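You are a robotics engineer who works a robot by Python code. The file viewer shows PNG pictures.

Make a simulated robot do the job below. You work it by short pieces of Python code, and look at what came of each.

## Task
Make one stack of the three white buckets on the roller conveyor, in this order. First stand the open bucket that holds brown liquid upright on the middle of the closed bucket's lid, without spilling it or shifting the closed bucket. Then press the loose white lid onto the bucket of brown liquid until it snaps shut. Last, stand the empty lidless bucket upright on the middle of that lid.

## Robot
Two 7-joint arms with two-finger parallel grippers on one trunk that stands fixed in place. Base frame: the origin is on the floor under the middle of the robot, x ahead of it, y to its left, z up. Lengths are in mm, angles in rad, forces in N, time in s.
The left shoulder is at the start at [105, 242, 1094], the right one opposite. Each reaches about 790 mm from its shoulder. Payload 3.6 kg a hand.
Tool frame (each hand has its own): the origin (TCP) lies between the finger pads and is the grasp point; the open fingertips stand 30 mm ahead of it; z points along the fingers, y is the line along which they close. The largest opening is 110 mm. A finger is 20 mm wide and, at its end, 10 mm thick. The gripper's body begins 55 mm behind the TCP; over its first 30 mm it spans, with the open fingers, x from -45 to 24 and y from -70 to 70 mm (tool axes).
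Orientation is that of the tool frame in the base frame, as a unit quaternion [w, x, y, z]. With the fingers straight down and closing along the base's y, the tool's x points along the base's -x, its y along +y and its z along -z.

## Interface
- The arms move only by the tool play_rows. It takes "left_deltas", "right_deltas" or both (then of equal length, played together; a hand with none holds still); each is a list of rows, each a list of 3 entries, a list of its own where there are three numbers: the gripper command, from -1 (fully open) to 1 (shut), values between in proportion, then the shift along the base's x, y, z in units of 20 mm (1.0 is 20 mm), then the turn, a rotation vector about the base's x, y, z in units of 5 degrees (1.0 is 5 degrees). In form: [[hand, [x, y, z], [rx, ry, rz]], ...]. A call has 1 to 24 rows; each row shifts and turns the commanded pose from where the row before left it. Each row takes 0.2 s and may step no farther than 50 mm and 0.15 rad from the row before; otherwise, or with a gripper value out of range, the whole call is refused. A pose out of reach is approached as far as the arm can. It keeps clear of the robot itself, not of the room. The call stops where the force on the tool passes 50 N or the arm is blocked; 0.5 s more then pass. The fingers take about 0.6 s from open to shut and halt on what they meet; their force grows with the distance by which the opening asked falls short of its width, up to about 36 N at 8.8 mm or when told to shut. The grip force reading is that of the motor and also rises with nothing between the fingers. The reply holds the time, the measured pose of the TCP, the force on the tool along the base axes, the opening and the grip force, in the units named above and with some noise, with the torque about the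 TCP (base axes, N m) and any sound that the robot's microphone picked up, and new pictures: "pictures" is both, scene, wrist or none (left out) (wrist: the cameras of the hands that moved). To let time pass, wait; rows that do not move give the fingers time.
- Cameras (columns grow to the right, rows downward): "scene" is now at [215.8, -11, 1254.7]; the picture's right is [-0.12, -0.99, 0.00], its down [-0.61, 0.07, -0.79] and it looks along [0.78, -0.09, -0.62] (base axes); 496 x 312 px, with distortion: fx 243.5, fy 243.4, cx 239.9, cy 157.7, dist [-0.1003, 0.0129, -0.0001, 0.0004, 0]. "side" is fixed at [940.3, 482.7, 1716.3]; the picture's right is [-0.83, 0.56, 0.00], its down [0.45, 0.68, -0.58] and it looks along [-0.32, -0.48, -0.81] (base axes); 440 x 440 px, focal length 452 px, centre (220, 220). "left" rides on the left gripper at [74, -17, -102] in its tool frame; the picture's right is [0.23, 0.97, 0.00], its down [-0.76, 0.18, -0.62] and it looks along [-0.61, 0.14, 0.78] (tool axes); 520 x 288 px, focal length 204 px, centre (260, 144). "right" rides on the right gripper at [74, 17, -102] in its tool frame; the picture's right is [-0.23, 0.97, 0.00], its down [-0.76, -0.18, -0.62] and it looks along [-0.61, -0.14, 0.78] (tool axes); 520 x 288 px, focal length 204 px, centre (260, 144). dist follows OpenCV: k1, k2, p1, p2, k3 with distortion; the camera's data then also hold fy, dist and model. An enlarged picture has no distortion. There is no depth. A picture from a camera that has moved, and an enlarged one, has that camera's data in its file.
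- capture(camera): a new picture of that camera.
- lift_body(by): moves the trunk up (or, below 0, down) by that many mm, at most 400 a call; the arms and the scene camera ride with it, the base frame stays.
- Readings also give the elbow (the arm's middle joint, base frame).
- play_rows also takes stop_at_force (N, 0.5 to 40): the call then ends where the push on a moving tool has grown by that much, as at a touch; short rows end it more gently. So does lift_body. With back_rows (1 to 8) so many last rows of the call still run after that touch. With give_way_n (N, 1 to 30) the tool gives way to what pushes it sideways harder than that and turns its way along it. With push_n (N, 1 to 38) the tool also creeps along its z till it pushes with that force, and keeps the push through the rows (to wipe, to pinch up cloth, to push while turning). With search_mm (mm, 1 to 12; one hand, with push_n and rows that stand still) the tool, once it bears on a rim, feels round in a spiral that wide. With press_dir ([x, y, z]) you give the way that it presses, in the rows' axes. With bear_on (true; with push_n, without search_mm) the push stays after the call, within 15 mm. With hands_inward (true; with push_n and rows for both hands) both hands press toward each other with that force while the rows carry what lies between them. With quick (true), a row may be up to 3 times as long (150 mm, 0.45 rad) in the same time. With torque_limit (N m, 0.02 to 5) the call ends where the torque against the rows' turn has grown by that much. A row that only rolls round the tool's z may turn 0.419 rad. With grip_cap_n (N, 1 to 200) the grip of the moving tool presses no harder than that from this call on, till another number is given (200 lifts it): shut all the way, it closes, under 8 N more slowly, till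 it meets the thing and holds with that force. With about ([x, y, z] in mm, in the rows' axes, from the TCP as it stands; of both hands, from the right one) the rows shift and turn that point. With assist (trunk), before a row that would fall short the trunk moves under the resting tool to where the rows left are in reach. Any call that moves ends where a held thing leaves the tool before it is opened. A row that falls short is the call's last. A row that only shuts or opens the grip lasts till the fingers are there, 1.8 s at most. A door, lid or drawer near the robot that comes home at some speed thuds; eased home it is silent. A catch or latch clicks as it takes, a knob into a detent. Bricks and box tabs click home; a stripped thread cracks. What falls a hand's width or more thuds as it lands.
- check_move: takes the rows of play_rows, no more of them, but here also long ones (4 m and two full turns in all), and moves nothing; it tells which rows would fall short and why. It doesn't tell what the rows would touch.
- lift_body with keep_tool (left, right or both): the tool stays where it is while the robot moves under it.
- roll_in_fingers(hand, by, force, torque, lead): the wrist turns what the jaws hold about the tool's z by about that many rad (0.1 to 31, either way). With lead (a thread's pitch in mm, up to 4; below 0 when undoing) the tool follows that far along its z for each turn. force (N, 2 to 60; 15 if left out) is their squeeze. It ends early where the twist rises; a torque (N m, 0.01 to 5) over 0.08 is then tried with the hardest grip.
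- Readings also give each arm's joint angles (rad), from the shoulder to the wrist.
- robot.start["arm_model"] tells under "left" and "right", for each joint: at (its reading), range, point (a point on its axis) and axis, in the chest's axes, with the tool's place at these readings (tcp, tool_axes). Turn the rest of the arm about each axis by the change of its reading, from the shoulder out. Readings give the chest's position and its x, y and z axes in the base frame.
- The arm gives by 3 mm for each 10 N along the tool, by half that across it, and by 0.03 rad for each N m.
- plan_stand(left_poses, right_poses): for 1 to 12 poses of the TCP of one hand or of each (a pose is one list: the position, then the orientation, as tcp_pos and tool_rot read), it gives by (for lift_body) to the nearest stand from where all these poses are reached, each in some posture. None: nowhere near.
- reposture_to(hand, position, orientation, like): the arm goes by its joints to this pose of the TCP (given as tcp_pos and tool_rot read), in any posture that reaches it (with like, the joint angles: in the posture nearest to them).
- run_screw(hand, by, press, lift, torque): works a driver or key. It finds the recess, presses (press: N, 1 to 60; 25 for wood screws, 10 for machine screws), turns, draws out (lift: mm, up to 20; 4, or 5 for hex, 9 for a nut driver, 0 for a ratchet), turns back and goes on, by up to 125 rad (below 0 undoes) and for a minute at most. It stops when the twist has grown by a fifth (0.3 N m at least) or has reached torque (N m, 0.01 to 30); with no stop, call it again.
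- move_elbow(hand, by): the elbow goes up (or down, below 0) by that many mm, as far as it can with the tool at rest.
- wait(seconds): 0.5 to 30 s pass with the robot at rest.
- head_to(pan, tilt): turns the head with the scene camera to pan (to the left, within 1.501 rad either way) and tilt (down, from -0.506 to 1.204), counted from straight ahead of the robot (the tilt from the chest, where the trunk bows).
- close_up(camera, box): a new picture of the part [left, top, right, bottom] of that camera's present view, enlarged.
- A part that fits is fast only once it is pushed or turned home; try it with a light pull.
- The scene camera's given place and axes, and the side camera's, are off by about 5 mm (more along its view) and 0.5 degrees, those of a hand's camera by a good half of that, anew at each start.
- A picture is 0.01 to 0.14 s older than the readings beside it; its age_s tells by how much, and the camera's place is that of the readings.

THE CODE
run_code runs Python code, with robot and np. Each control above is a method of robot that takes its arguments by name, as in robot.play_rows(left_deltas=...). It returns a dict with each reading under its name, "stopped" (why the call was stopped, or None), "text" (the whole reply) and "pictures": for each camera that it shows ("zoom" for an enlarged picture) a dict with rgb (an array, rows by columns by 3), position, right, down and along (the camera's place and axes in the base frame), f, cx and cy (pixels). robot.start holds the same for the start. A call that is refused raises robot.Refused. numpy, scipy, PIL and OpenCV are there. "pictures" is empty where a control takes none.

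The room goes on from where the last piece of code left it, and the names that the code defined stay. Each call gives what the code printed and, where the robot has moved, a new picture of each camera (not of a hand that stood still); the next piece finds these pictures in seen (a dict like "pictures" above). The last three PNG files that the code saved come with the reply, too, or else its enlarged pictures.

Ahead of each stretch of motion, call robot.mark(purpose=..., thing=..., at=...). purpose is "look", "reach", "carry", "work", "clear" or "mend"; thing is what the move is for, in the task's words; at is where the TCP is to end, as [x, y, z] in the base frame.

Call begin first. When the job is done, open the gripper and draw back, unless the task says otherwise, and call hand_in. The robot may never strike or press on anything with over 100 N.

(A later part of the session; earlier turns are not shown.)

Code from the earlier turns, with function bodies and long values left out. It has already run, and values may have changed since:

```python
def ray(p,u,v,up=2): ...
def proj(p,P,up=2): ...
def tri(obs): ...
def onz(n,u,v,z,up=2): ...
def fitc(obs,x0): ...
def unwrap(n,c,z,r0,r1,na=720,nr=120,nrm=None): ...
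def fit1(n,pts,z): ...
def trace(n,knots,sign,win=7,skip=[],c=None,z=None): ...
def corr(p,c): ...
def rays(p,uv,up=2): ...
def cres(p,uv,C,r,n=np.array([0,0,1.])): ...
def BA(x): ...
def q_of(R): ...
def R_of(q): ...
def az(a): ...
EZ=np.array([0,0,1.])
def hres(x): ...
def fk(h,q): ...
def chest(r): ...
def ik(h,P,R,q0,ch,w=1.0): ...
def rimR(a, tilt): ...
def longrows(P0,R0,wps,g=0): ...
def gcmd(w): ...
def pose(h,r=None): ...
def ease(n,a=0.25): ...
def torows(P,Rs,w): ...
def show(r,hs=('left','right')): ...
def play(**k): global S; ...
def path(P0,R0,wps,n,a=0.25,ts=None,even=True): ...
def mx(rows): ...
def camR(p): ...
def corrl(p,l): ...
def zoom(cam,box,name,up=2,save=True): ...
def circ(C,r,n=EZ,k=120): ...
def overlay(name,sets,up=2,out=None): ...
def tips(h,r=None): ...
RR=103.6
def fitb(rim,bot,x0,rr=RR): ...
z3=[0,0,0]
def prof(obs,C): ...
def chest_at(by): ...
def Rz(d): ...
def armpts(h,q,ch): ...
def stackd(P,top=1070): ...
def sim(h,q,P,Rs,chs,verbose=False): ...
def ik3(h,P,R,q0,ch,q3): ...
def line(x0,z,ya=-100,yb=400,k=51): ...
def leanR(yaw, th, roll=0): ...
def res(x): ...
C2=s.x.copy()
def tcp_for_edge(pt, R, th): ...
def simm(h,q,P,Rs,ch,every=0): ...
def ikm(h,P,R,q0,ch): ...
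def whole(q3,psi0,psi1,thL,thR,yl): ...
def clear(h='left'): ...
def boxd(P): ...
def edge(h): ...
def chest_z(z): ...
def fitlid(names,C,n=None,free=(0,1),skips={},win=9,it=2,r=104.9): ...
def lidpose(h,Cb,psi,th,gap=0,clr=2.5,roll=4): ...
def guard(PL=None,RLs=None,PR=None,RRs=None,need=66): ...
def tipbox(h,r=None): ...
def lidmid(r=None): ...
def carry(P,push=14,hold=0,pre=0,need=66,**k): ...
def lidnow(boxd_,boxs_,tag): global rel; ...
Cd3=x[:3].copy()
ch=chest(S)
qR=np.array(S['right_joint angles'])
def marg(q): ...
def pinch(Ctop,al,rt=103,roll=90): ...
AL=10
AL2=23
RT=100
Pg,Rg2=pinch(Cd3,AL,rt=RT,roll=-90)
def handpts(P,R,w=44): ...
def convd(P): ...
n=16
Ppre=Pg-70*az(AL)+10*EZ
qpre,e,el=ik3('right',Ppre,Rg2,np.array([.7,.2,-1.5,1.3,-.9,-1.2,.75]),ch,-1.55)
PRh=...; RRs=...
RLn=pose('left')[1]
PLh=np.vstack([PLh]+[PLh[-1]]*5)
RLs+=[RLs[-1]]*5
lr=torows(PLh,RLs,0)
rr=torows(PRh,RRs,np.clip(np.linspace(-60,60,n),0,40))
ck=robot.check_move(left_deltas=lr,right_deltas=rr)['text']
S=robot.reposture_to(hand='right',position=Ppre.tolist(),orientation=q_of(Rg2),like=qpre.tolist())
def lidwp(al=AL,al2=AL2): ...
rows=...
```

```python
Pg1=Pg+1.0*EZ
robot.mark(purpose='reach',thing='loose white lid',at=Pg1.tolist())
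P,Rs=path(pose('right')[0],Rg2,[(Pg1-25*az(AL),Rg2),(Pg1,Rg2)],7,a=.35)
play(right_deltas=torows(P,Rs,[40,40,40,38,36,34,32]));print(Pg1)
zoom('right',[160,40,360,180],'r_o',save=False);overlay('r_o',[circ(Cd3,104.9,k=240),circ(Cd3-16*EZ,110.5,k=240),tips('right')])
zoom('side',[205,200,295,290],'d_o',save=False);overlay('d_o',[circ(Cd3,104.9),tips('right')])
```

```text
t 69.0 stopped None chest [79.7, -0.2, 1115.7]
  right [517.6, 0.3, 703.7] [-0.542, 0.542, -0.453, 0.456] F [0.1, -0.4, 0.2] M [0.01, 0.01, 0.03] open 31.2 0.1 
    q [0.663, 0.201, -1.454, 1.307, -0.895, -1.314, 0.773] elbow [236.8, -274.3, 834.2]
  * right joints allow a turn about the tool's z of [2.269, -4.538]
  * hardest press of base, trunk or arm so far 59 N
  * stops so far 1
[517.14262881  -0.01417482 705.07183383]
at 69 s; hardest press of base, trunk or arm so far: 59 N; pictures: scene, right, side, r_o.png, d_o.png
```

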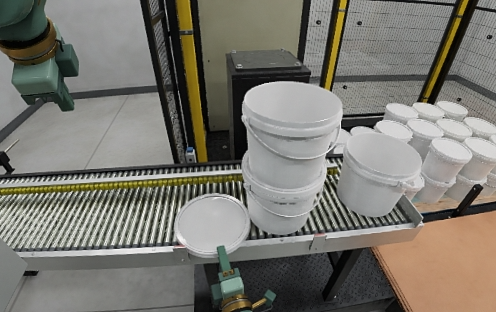

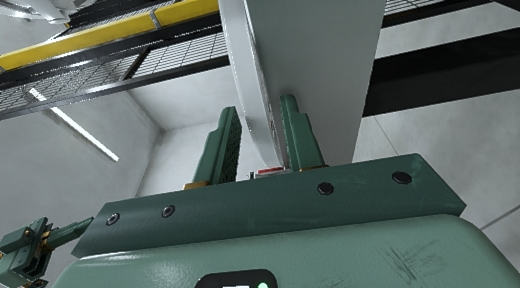

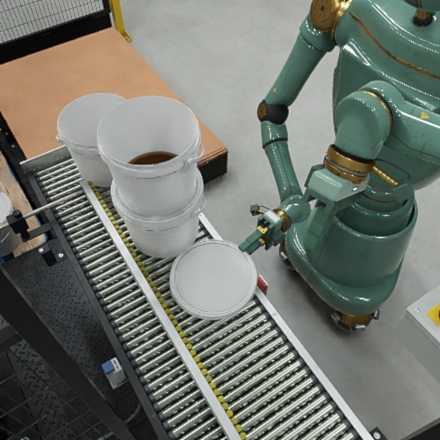

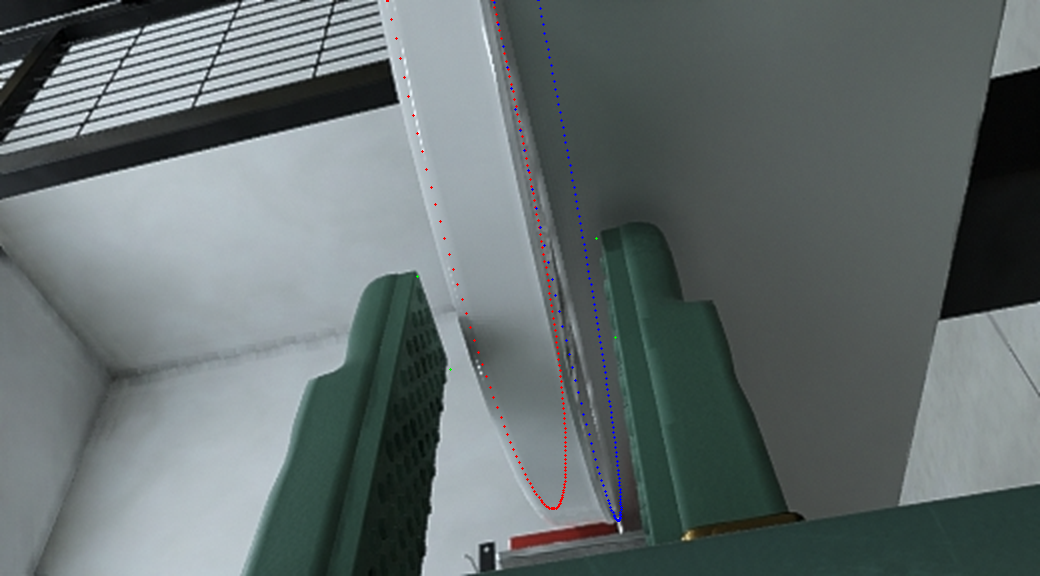

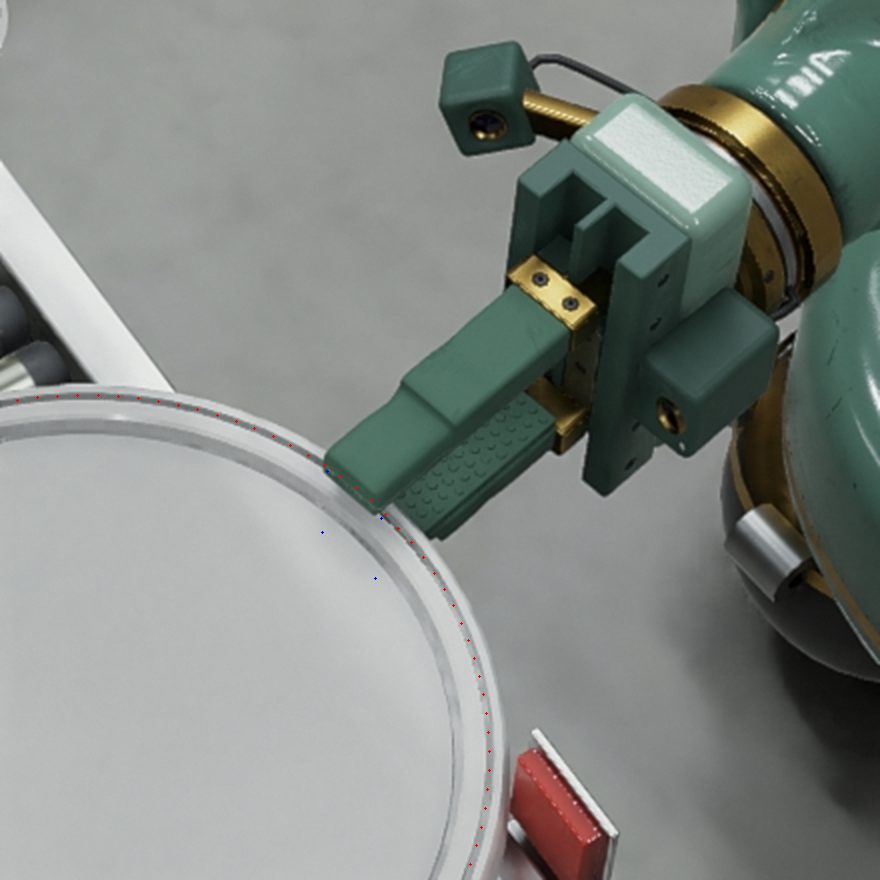

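```python
f=(0.4*az(AL)/20)
play(right_deltas=[[gcmd(26),(f+[0,0,.06]).tolist(),z3],[gcmd(20),(f+[0,0,.05]).tolist(),z3],[gcmd(13),z3,z3],[1,z3,z3],[1,z3,z3],[1,z3,z3]])
zoom('right',[160,40,360,180],'r_p0')
zoom('side',[155,222,275,342],'d_m',save=False);zoom('scene',[160,180,270,265],'s_m',save=False)
x=fitlid(['d_m','s_m'],Cd3,free=(0,1,2,3,4),it=3)
```

```text
t 70.6 stopped None chest [79.7, -0.2, 1115.6]
  right [518.3, 0.2, 708.1] [-0.54, 0.543, -0.455, 0.455] F [0.2, -0.5, -0.4] M [-0.02, -0.01, -0.02] open 15.6 36.2 
    q [0.679, 0.209, -1.471, 1.33, -0.86, -1.328, 0.761] elbow [238.2, -278.8, 833.1]
  * left_mean force [-0.06, -0.49, 0.09]
  * right_mean force [0.18, 0.14, -0.38]
  * right joints allow a turn about the tool's z of [2.443, -4.538]
  * hardest press of base, trunk or arm so far 59 N
  * stops so far 1
['d_m', 's_m'] [646.049  23.161 712.922   0.013  -0.   ] rms 0.21 {'d_m': 87, 's_m': 80}
at 71 s; hardest press of base, trunk or arm so far: 59 N; pictures: scene, right, side, r_p0.png
```

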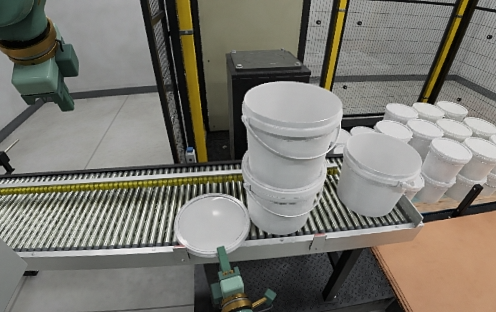

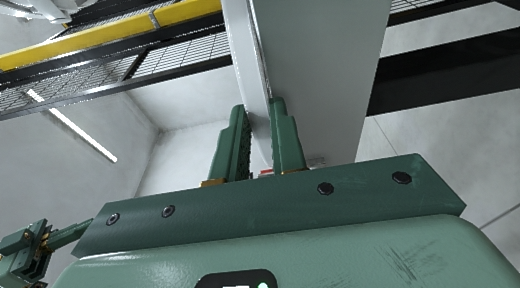

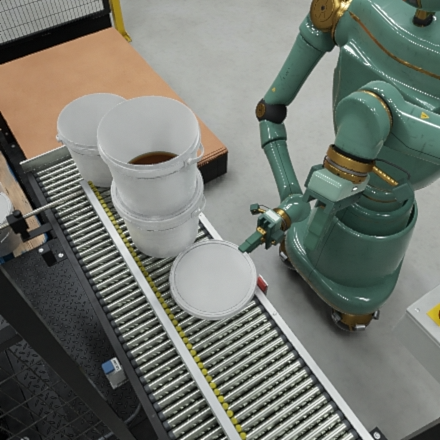

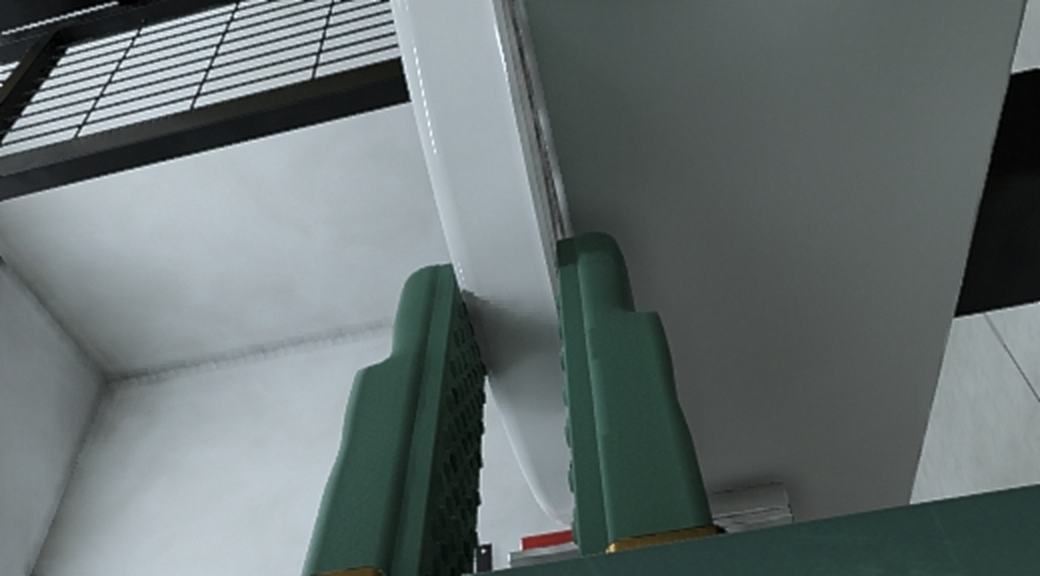

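```python
P0,R0=pose('right');lidT=R0.T@(x[:3]-P0)
robot.mark(purpose='carry',thing='loose white lid',at=pinch(np.r_[C2[:2],1080],AL2,rt=RT,roll=-90)[0].tolist())
P,Rs=path(P0,R0,[(P0+[3,3,8],R0),(P0+[14,15,36],R0),(P0+[22,28,70],R0)],7,a=.4)
play(right_deltas=torows(P,Rs,0))
def seelid(tag,nn=None):
    P,R=pose('right');Cp=P+R@lidT
    for cam,k in(('side','d_'),('scene','s_')):
        p=zoom(cam,None,k+'full',save=False);uv=proj(p,np.vstack([circ(Cp,125),circ(Cp-45*EZ,125)]),1)
        zoom(cam,[max(0,int(uv[:,0].min())),max(0,int(uv[:,1].min())),int(uv[:,0].max()),int(uv[:,1].max())],k+tag,save=False)
    try:
        x=fitlid(['d_'+tag],Cp,n=nn,win=14);x=fitlid(['d_'+tag,'s_'+tag],x[:3],n=nn,free=(0,1,2,3,4),it=4)
    except Exception as e:print('fit failed',e);x=np.r_[Cp,0,0]
    print('pred',Cp.round(1),'in tool',(R.T@(x[:3]-P)).round(1),(R.T@np.r_[x[3:],1]).round(3))
    for n in('d_','s_'):overlay(n+tag,[circ(x[:3],104.9,np.r_[x[3:],1]),circ(C2,RR)])
    return x
print(lidT);x=seelid('q');zoom('right',[160,40,360,180],'r_p1')
```

```text
t 72.4 stopped None chest [79.6, 0.2, 1116.1]
  right [538.9, 28.9, 779.1] [0.543, -0.54, 0.455, -0.455] F [-0.3, 0.4, -0.9] M [0.02, 0.06, 0.01] open 15.6 35.9 
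    q [0.754, 0.185, -1.415, 1.489, -0.705, -1.333, 0.543] elbow [258.5, -269.9, 844.8]
  * right joints allow a turn about the tool's z of [2.793, -4.538]
  * hardest press of base, trunk or arm so far 59 N
  * stops so far 1
[ -0.59190699  -5.2452358  129.77787408]
['d_q'] [667.636  52.569 784.768   0.      0.   ] rms 0.29 {'d_q': 83}
['d_q', 's_q'] [667.503  51.99  783.775   0.008  -0.006] rms 0.23 {'d_q': 87, 's_q': 77}
pred [666.6  51.8 784.8] in tool [ -0.6  -4.2 130.7] [ 0.004 -1.     0.01 ]
at 72 s; hardest press of base, trunk or arm so far: 59 N; pictures: scene, right, side, d_q.png, s_q.png, r_p1.png
```

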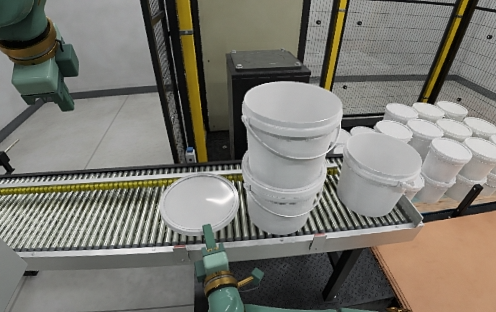

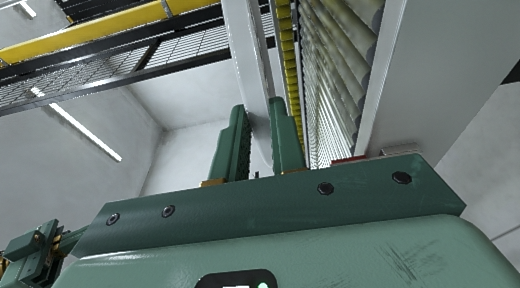

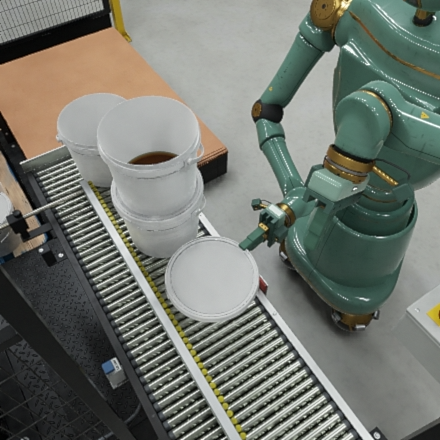

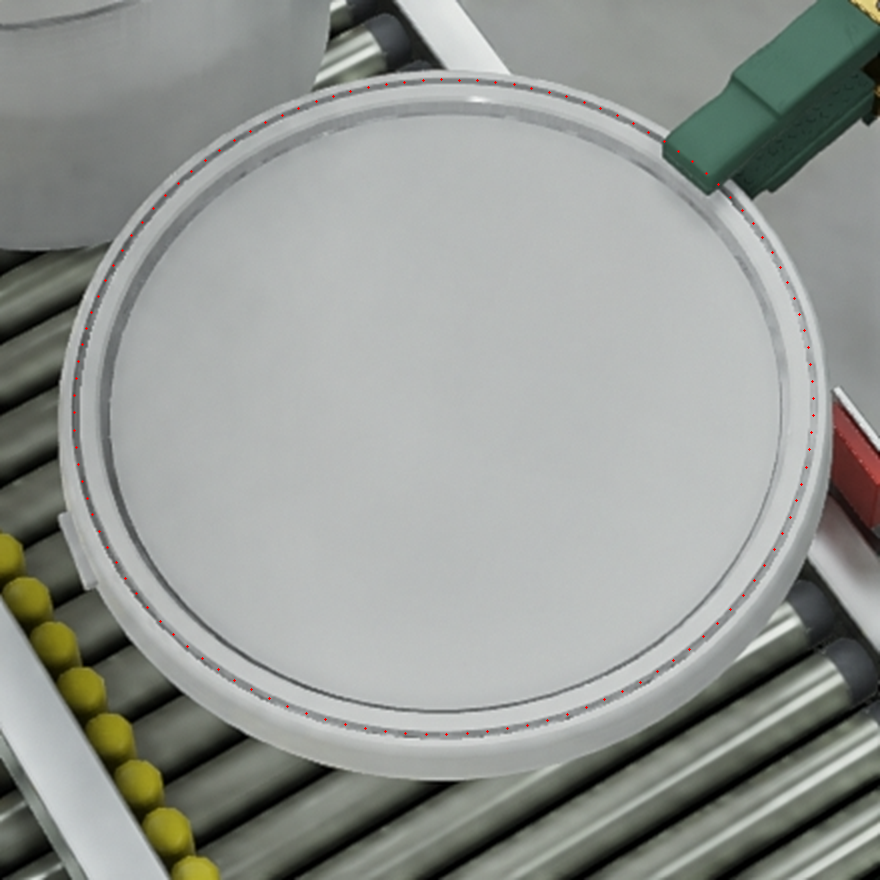

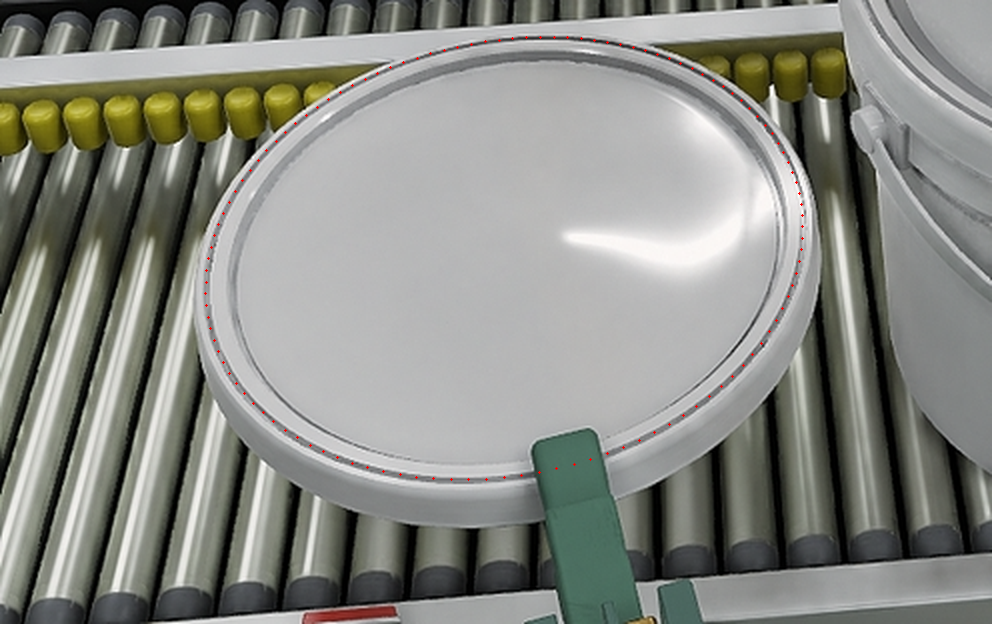

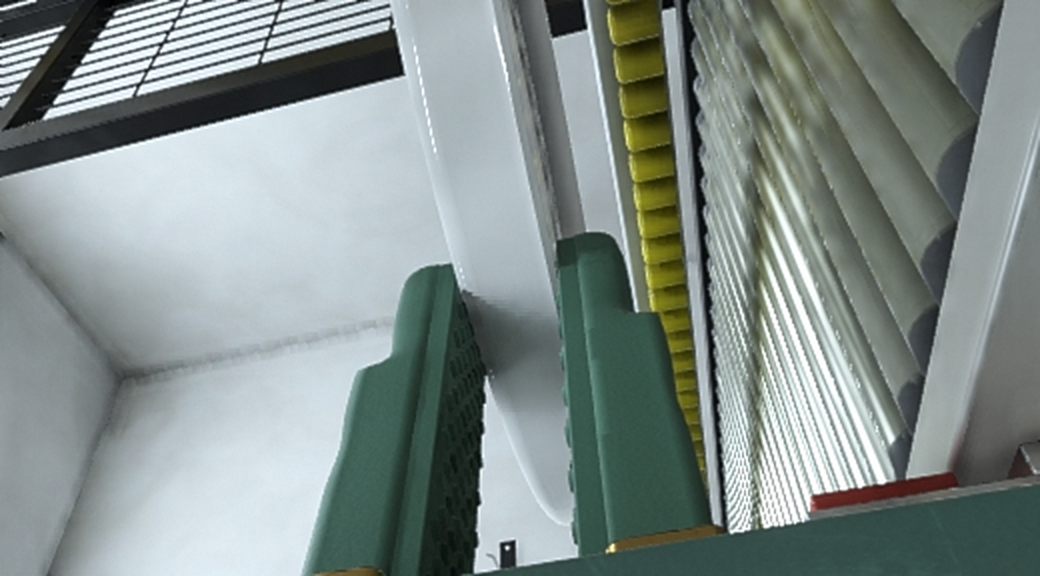

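```python
P0,R0=pose('right');lidT=np.array([-0.6,-4.7,130.3])
def lidto(C,al,dip=0):
    R=leanR(al,90-dip,-90);return np.array(C,float)-R@lidT,R
DIP=3.2
wp=[lidto([682,66,860],10),lidto([705,70,1010],10),lidto([710,48,1103],13),lidto([698,-70,1116],18,1.5),lidto(np.r_[C2[:2]+[3,14],1108],22.5,DIP),lidto(np.r_[C2[:2],1096],AL2,DIP)]
P,Rs=path(P0,R0,wp,36,a=.15)
rows=torows(P,Rs,0);print(mx(rows),[round(stackd(handpts(p,R,16)[4:],1064).min()) for p,R in zip(P,Rs)])
o=simm('right',np.array(S['right_joint angles']),P,Rs,chest(S),6)
ck=robot.check_move(right_deltas=longrows(P0,R0,list(zip(P[2::2],Rs[2::2])),1))['text'];print(ck)
if ck=='every row is in reach' and max(x[1] for x in o)<1:
    P,Rs=path(P0,R0,wp,24,a=.18);rows=torows(P,Rs,0);print(mx(rows))
    play(right_deltas=rows);print(clear('left'),P[-1])
    nT_=np.array([0.004,-1,0.01]);x=seelid('t',pose('right')[1]@nT_);zoom('right',[160,0,400,180],'r_p2')
```

```text
(np.float64(18.5), np.float64(0.018)) [121, 121, 120, 119, 118, 116, 114, 111, 109, 106, 104, 102, 99, 97, 96, 94, 91, 86, 81, 76, 70, 64, 61, 53, 43, 36, 30, 27, 26, 29, 35, 43, 52, 61, 67, 71, 72]
right [539.  29. 779.] [ 0.75  0.18 -1.42  1.49 -0.71 -1.33  0.54] 0.0 [ 261. -270.  846.] box 376 stack 154
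right [553.  43. 851.] [ 0.83  0.17 -1.34  1.65 -0.53 -1.37  0.33] 0.0 [ 281. -267.  859.] box 357 stack 154
right [572.  46. 961.] [ 0.95  0.14 -1.2   1.83 -0.25 -1.47  0.07] 0.0 [ 314. -257.  885.] box 355 stack 146
right [ 582.   35. 1070.] [ 1.09  0.1  -1.03  1.96  0.04 -1.58 -0.15] 0.0 [ 348. -247.  922.] box 386 stack 130
right [ 579.  -56. 1112.] [ 1.12  0.37 -0.83  2.19  0.36 -1.52 -0.28] 0.0 [ 344. -334.  941.] box 488 stack 76
right [ 565. -164. 1114.] [ 1.04  0.8  -0.64  2.34  0.61 -1.22 -0.37] 0.0 [ 282. -453.  972.] box 595 stack 62
right [ 550. -232. 1099.] [ 0.85  1.13 -0.5   2.35  0.64 -0.84 -0.44] 0.0 [ 206. -517. 1008.] box 656 stack 76
every row is in reach
(np.float64(28.5), np.float64(0.026))
t 77.5 stopped None chest [79.6, -0.1, 1115.9]
  right [550.5, -233.3, 1096.8] [-0.571, 0.607, -0.401, 0.381] F [-0.3, 0.2, -0.9] M [-0.02, 0.03, -0.02] open 15.6 35.8 
    q [0.838, 1.122, -0.489, 2.36, 0.642, -0.853, -0.443] elbow [205.5, -517.6, 1001.8]
  * right joints allow a turn about the tool's z of [4.538, -2.967]
  * hardest press of base, trunk or arm so far 59 N
  * stops so far 1
(205, 327) [ 550.45357853 -231.86173349 1098.58087051]
['d_t'] [ 670.003 -180.903 1093.929    0.063    0.027] rms 0.18 {'d_t': 81}
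['d_t', 's_t'] [ 670.301 -180.436 1094.543    0.065    0.029] rms 0.27 {'d_t': 86, 's_t': 82}
pred [ 670.4 -182.1 1093.9] in tool [ -2.2  -5.4 130.8] [ 0.003 -1.002  0.013]
at 78 s; hardest press of base, trunk or arm so far: 59 N; pictures: scene, right, side, d_t.png, s_t.png, r_p2.png
```

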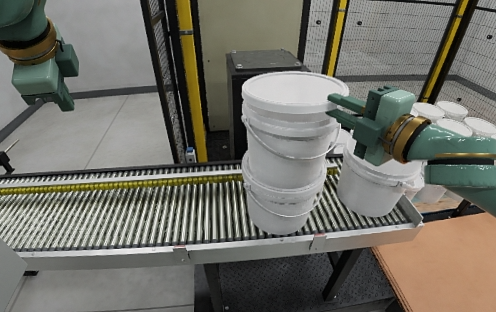

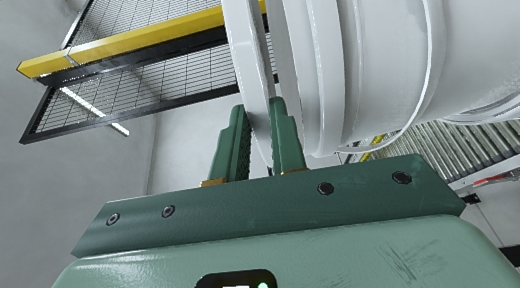

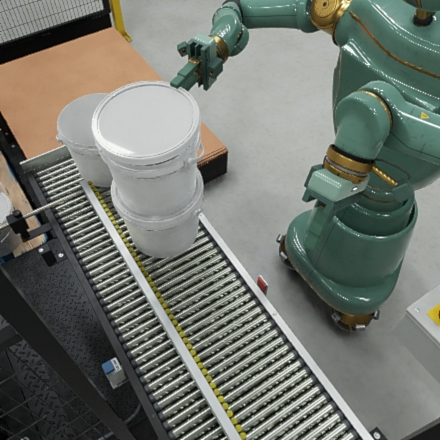

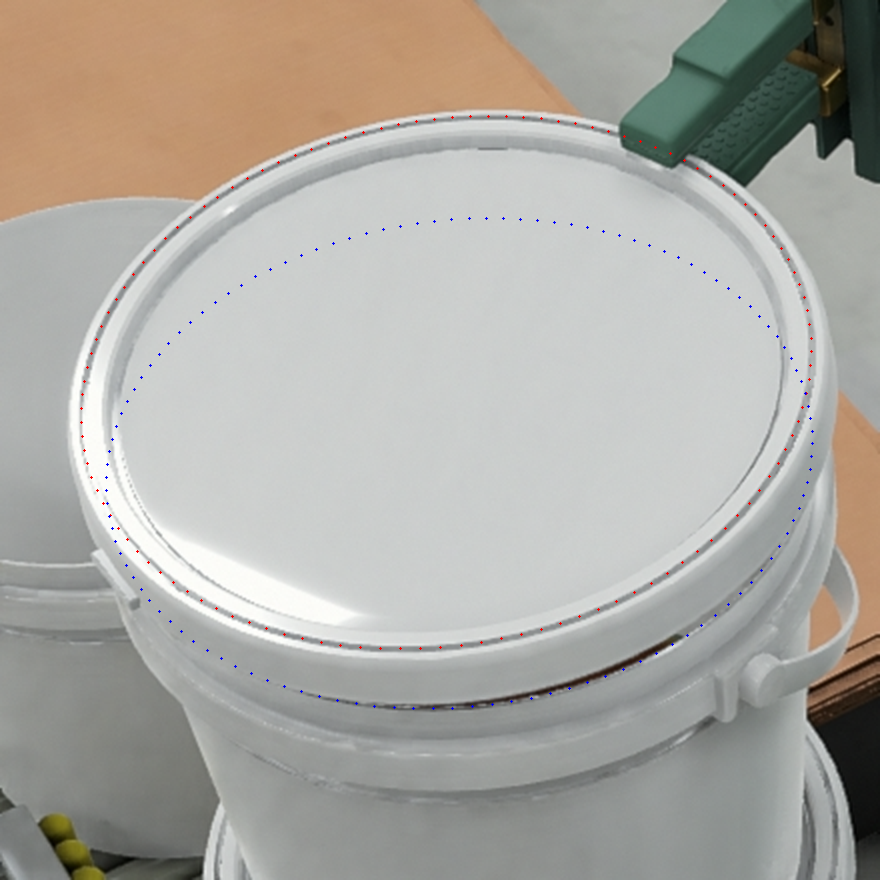

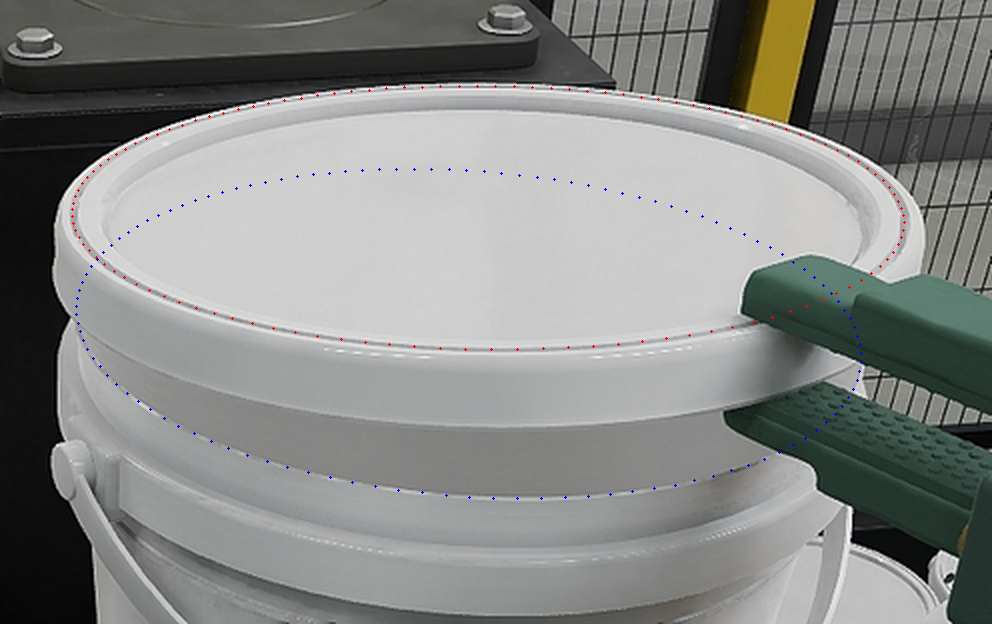

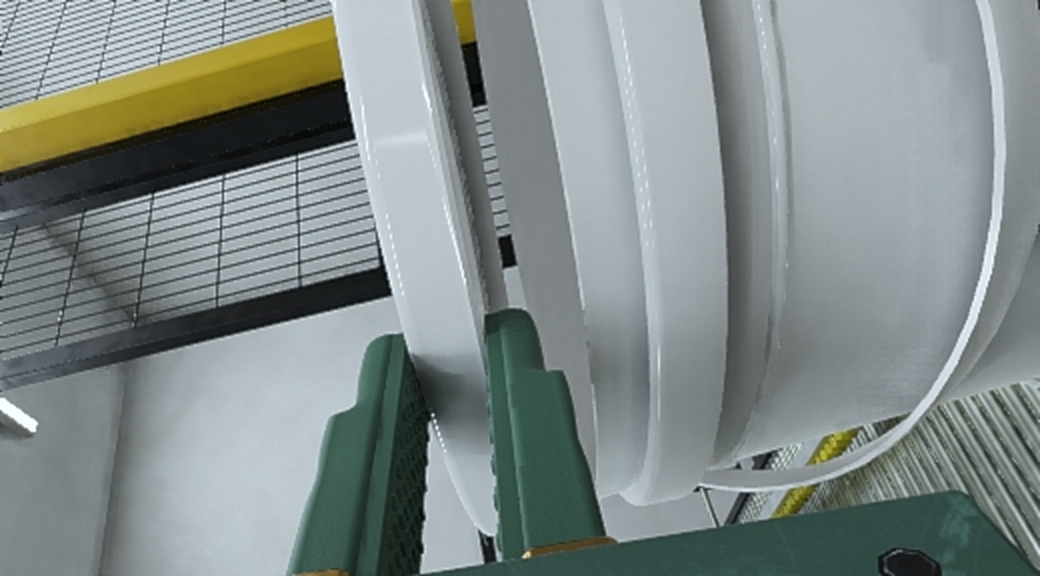

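```python
u=az(AL2)
dz=[3,3,2.5,1.5,1.2,1.0];fw=[.8,.6,0,0,0,0]
play(right_deltas=[[1,((f*u-d*EZ)/20).tolist(),z3] for f,d in zip(fw,dz)]+[[1,z3,z3]]*2,stop_at_force=3)
lidT=np.array([-2,-5.3,130.7]);x=seelid('u',pose('right')[1]@nT_);zoom('right',[160,0,400,180],'r_p3')
```

```text
t 79.3 stopped None chest [79.6, 0.1, 1115.9]
  right [552.0, -232.1, 1084.6] [-0.572, 0.609, -0.398, 0.379] F [-0.3, 1.8, 1.2] M [0.02, 0.07, -0.02] open 15.6 36.7 
    q [0.806, 1.115, -0.492, 2.346, 0.606, -0.815, -0.456] elbow [200.9, -514.1, 1002.4]
  * left_mean force [-0.43, -0.37, -0.29]
  * right_mean force [0.48, 0.24, 0.37]
  * right joints allow a turn about the tool's z of [4.538, -3.142]
  * hardest press of base, trunk or arm so far 59 N
  * stops so far 1
['d_u'] [ 671.978 -180.164 1082.238    0.062    0.029] rms 0.21 {'d_u': 82}
['d_u', 's_u'] [ 672.23  -179.908 1082.596    0.066    0.031] rms 0.26 {'d_u': 86, 's_u': 84}
pred [ 671.3 -178.5 1082.2] in tool [ -0.3  -5.7 131. ] [ 0.004 -1.003  0.015]
at 79 s; hardest press of base, trunk or arm so far: 59 N; pictures: scene, right, side, d_u.png, s_u.png, r_p3.png
```

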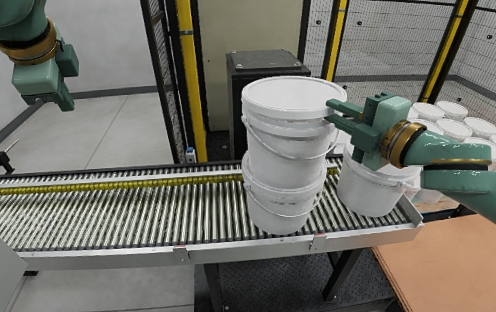

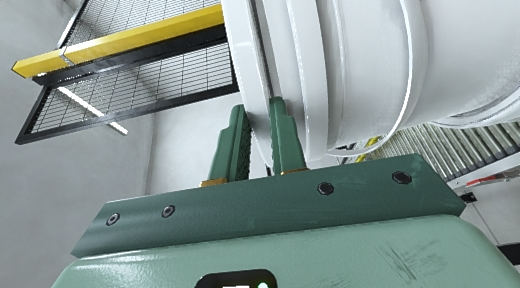

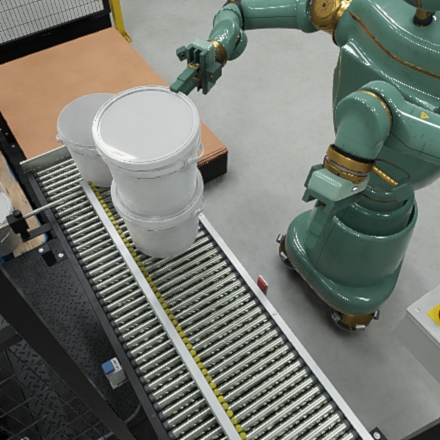

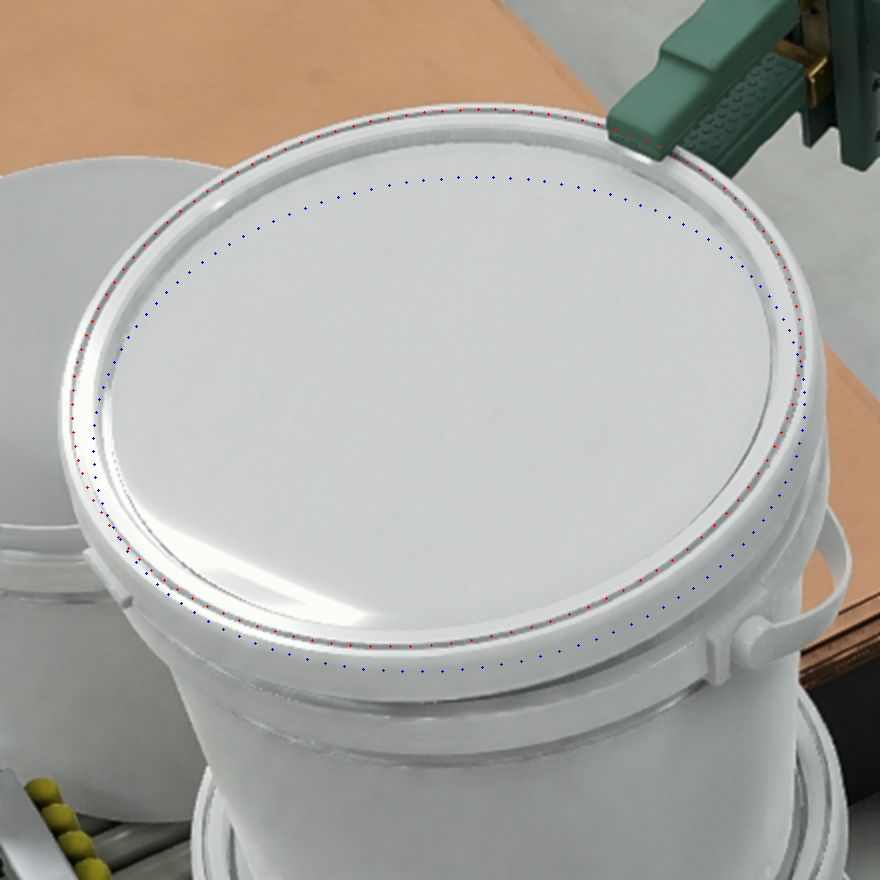

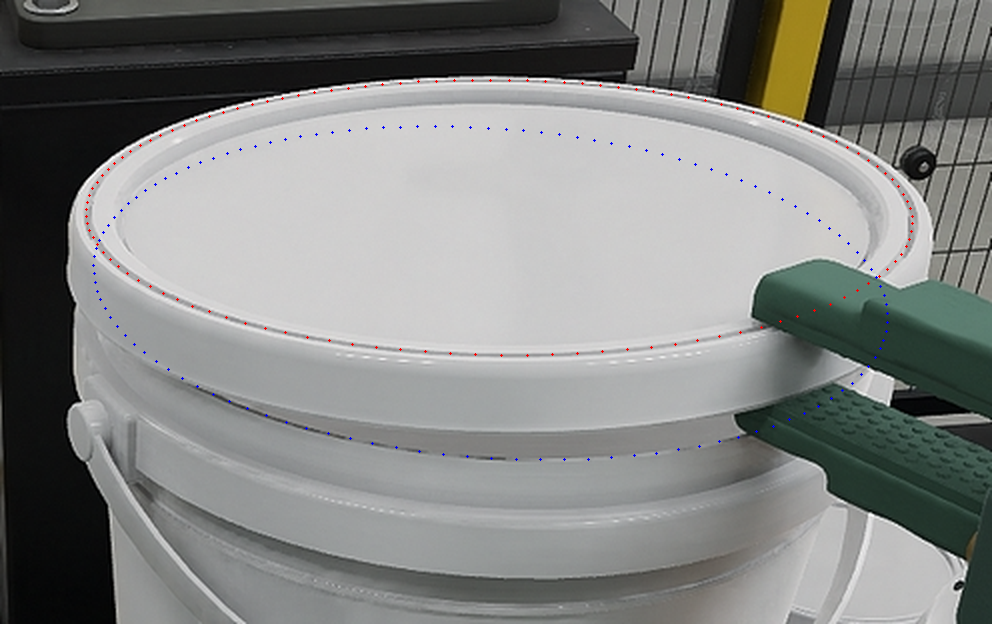

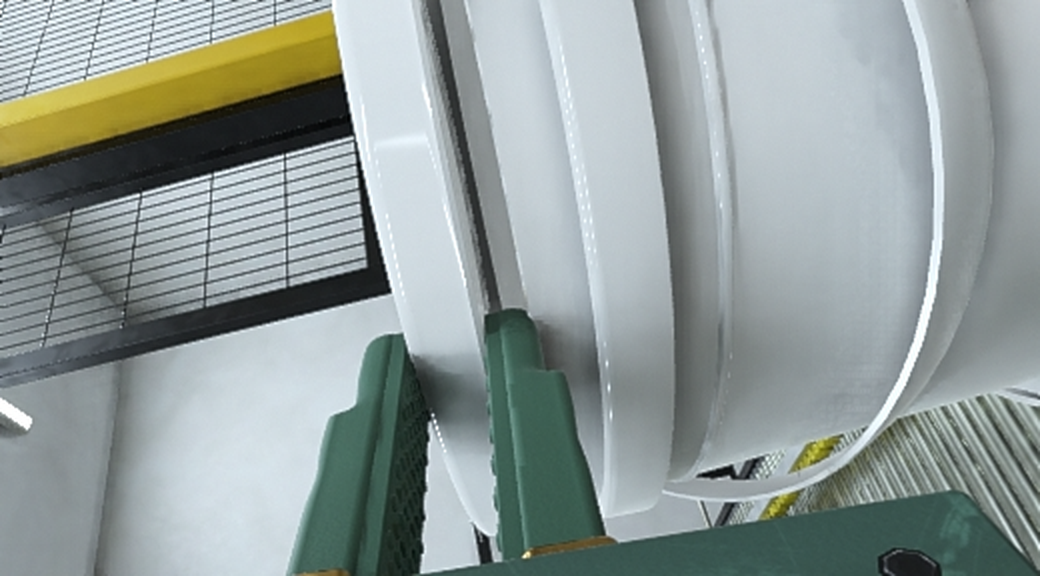

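```python
def rw(w,d):return [gcmd(w),(np.array(d,float)/20).tolist(),z3]
rows=[rw(15,1.2*EZ),rw(15,1.8*EZ),rw(22,1.2*EZ),rw(22,z3),rw(22,-2*u),rw(22,-3*u),rw(22,-2.5*u),rw(22,z3)]
play(right_deltas=rows,stop_at_force=10)
def seelid2(tag,C,nn=None,tries=((0,0,0),)):
    zoom('side',[85,78,210,203],'d_'+tag,save=False)
    p=zoom('scene',None,'s_full',save=False);uv=proj(p,np.vstack([circ(C,125),circ(C-45*EZ,125)]),1)
    zoom('scene',[max(0,int(uv[:,0].min())),max(0,int(uv[:,1].min())),int(uv[:,0].max()),int(uv[:,1].max())],'s_'+tag,save=False)
    try:
        x=fitlid(['d_'+tag],C,n=nn,win=14);x=fitlid(['d_'+tag,'s_'+tag],x[:3],n=nn,free=(0,1,2,3,4),it=5,win=12)
    except Exception as e:print('fit failed',e);x=np.r_[C,0,0]
    for n in('d_','s_'):overlay(n+tag,[circ(x[:3],104.9,np.r_[x[3:],1]),circ(C2,RR)])
    return x
x=seelid2('v',np.array([669.5,-180.6,1081.]),np.array([.08,.035,1]));zoom('right',[160,0,400,180],'r_p4')
```

```text
t 81.1 stopped None chest [79.6, -0.0, 1115.9]
  right [546.4, -234.3, 1090.4] [-0.571, 0.609, -0.4, 0.378] F [0.3, 0.3, -0.9] M [0.03, 0.01, -0.01] open 22.4 0.4 
    q [0.799, 1.145, -0.476, 2.367, 0.62, -0.817, -0.44] elbow [199.2, -518.2, 1008.2]
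  * right joints allow a turn about the tool's z of [4.538, -3.142]
  * hardest press of base, trunk or arm so far 59 N
  * stops so far 1
['d_v'] [ 670.751 -179.066 1081.       0.08     0.035] rms 0.68 {'d_v': 90}
['d_v', 's_v'] [ 670.436 -180.274 1079.833    0.094    0.047] rms 0.23 {'d_v': 90, 's_v': 57}
at 81 s; hardest press of base, trunk or arm so far: 59 N; pictures: scene, right, side, d_v.png, s_v.png, r_p4.png
```

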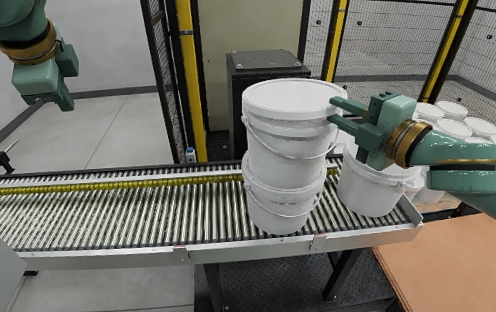

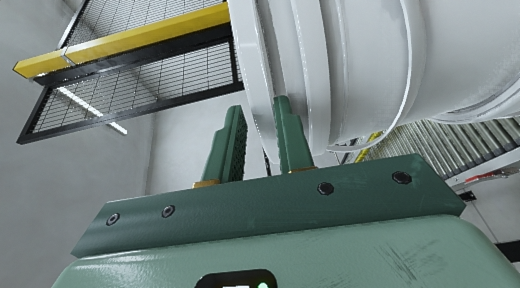

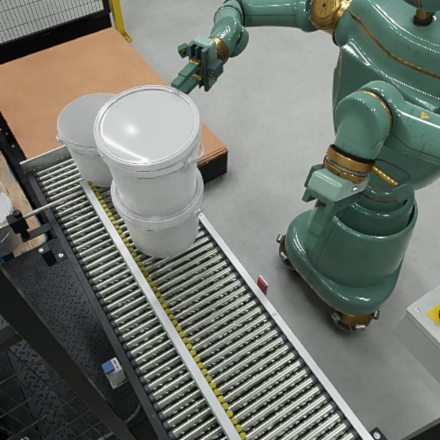

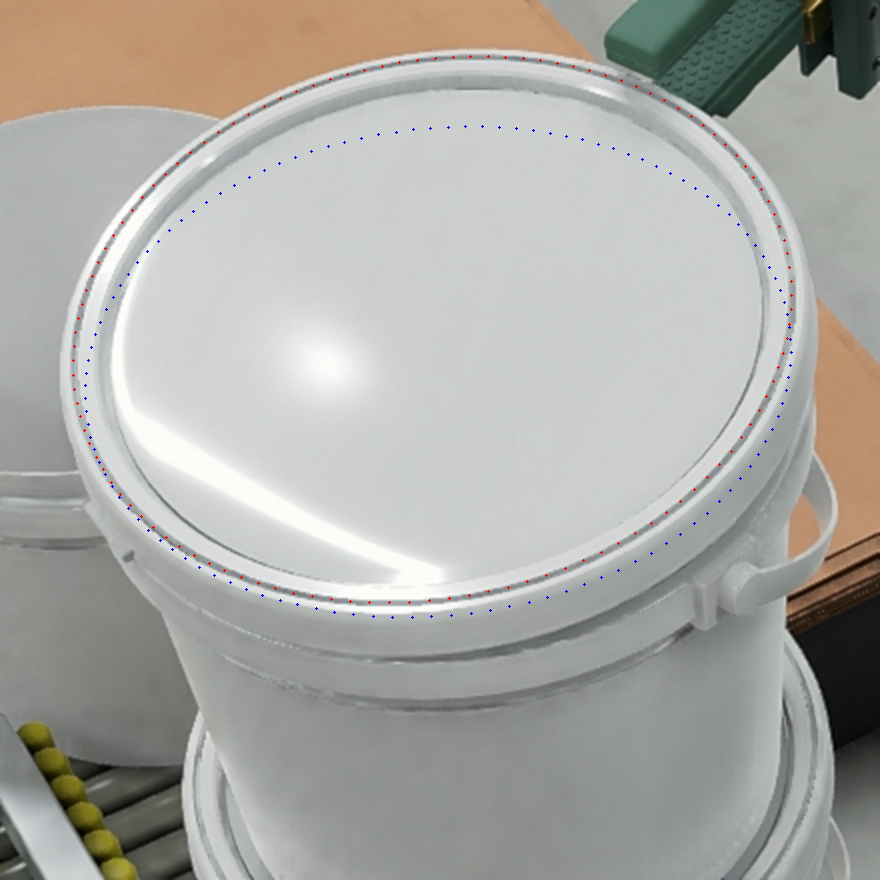

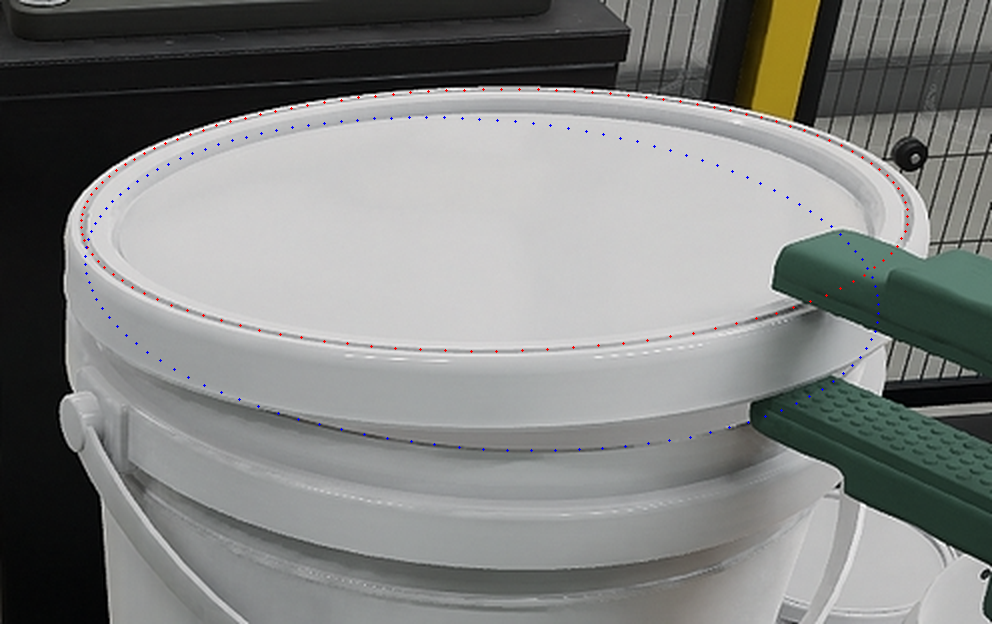

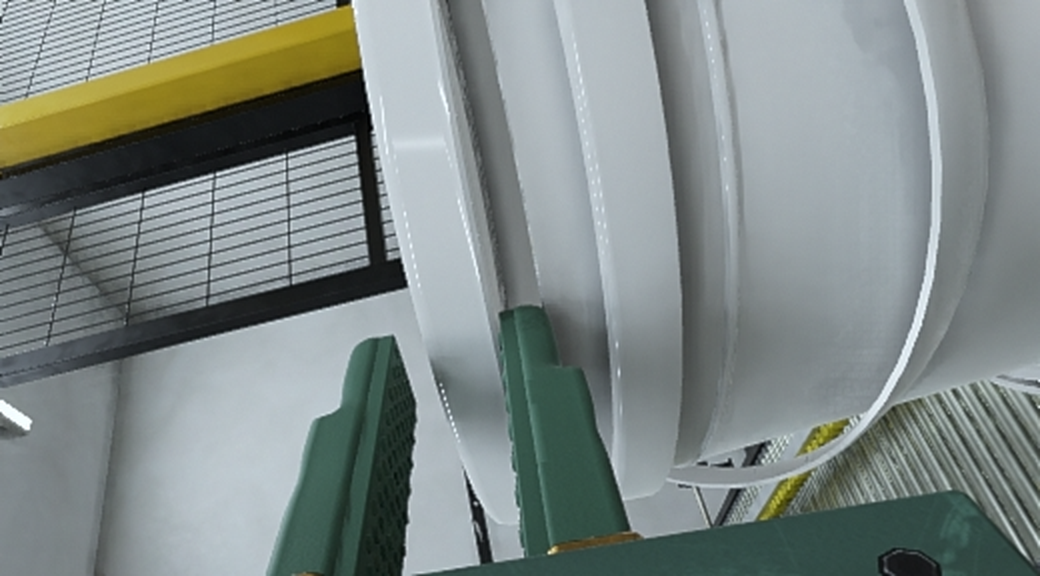

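```python
rows=[rw(22,-1.2*u-1*EZ),rw(22,-.5*u-3*EZ),rw(22,-4*EZ),rw(22,-3*EZ),rw(22,-.5*u-2*EZ),rw(22,-2*u-.7*EZ),rw(22,-3*u-1*EZ),rw(22,-5*u),rw(22,-5*u),rw(22,-4*u)]
play(right_deltas=rows,stop_at_force=5)
x=seelid2('w',np.array([669.5,-180.6,1070.]));zoom('right',[160,0,400,180],'r_p5')
```

```text
t 83.5 stopped None chest [79.4, -0.0, 1115.9]
  right [525.5, -243.4, 1075.1] [-0.571, 0.609, -0.4, 0.379] F [0.5, 0.2, -0.7] M [0.02, -0.01, -0.01] open 22.1 0.0 
    q [0.628, 1.227, -0.38, 2.428, 0.511, -0.75, -0.36] elbow [169.4, -532.0, 1015.9]
  * right joints allow a turn about the tool's z of [4.538, -3.142]
  * hardest press of base, trunk or arm so far 59 N
  * stops so far 1
['d_w'] [ 669.13  -180.424 1070.       0.       0.   ] rms 0.11 {'d_w': 89}
['d_w', 's_w'] [ 669.497 -179.774 1070.805   -0.001   -0.   ] rms 0.24 {'d_w': 90, 's_w': 69}
at 84 s; hardest press of base, trunk or arm so far: 59 N; pictures: scene, right, side, d_w.png, s_w.png, r_p5.png
```

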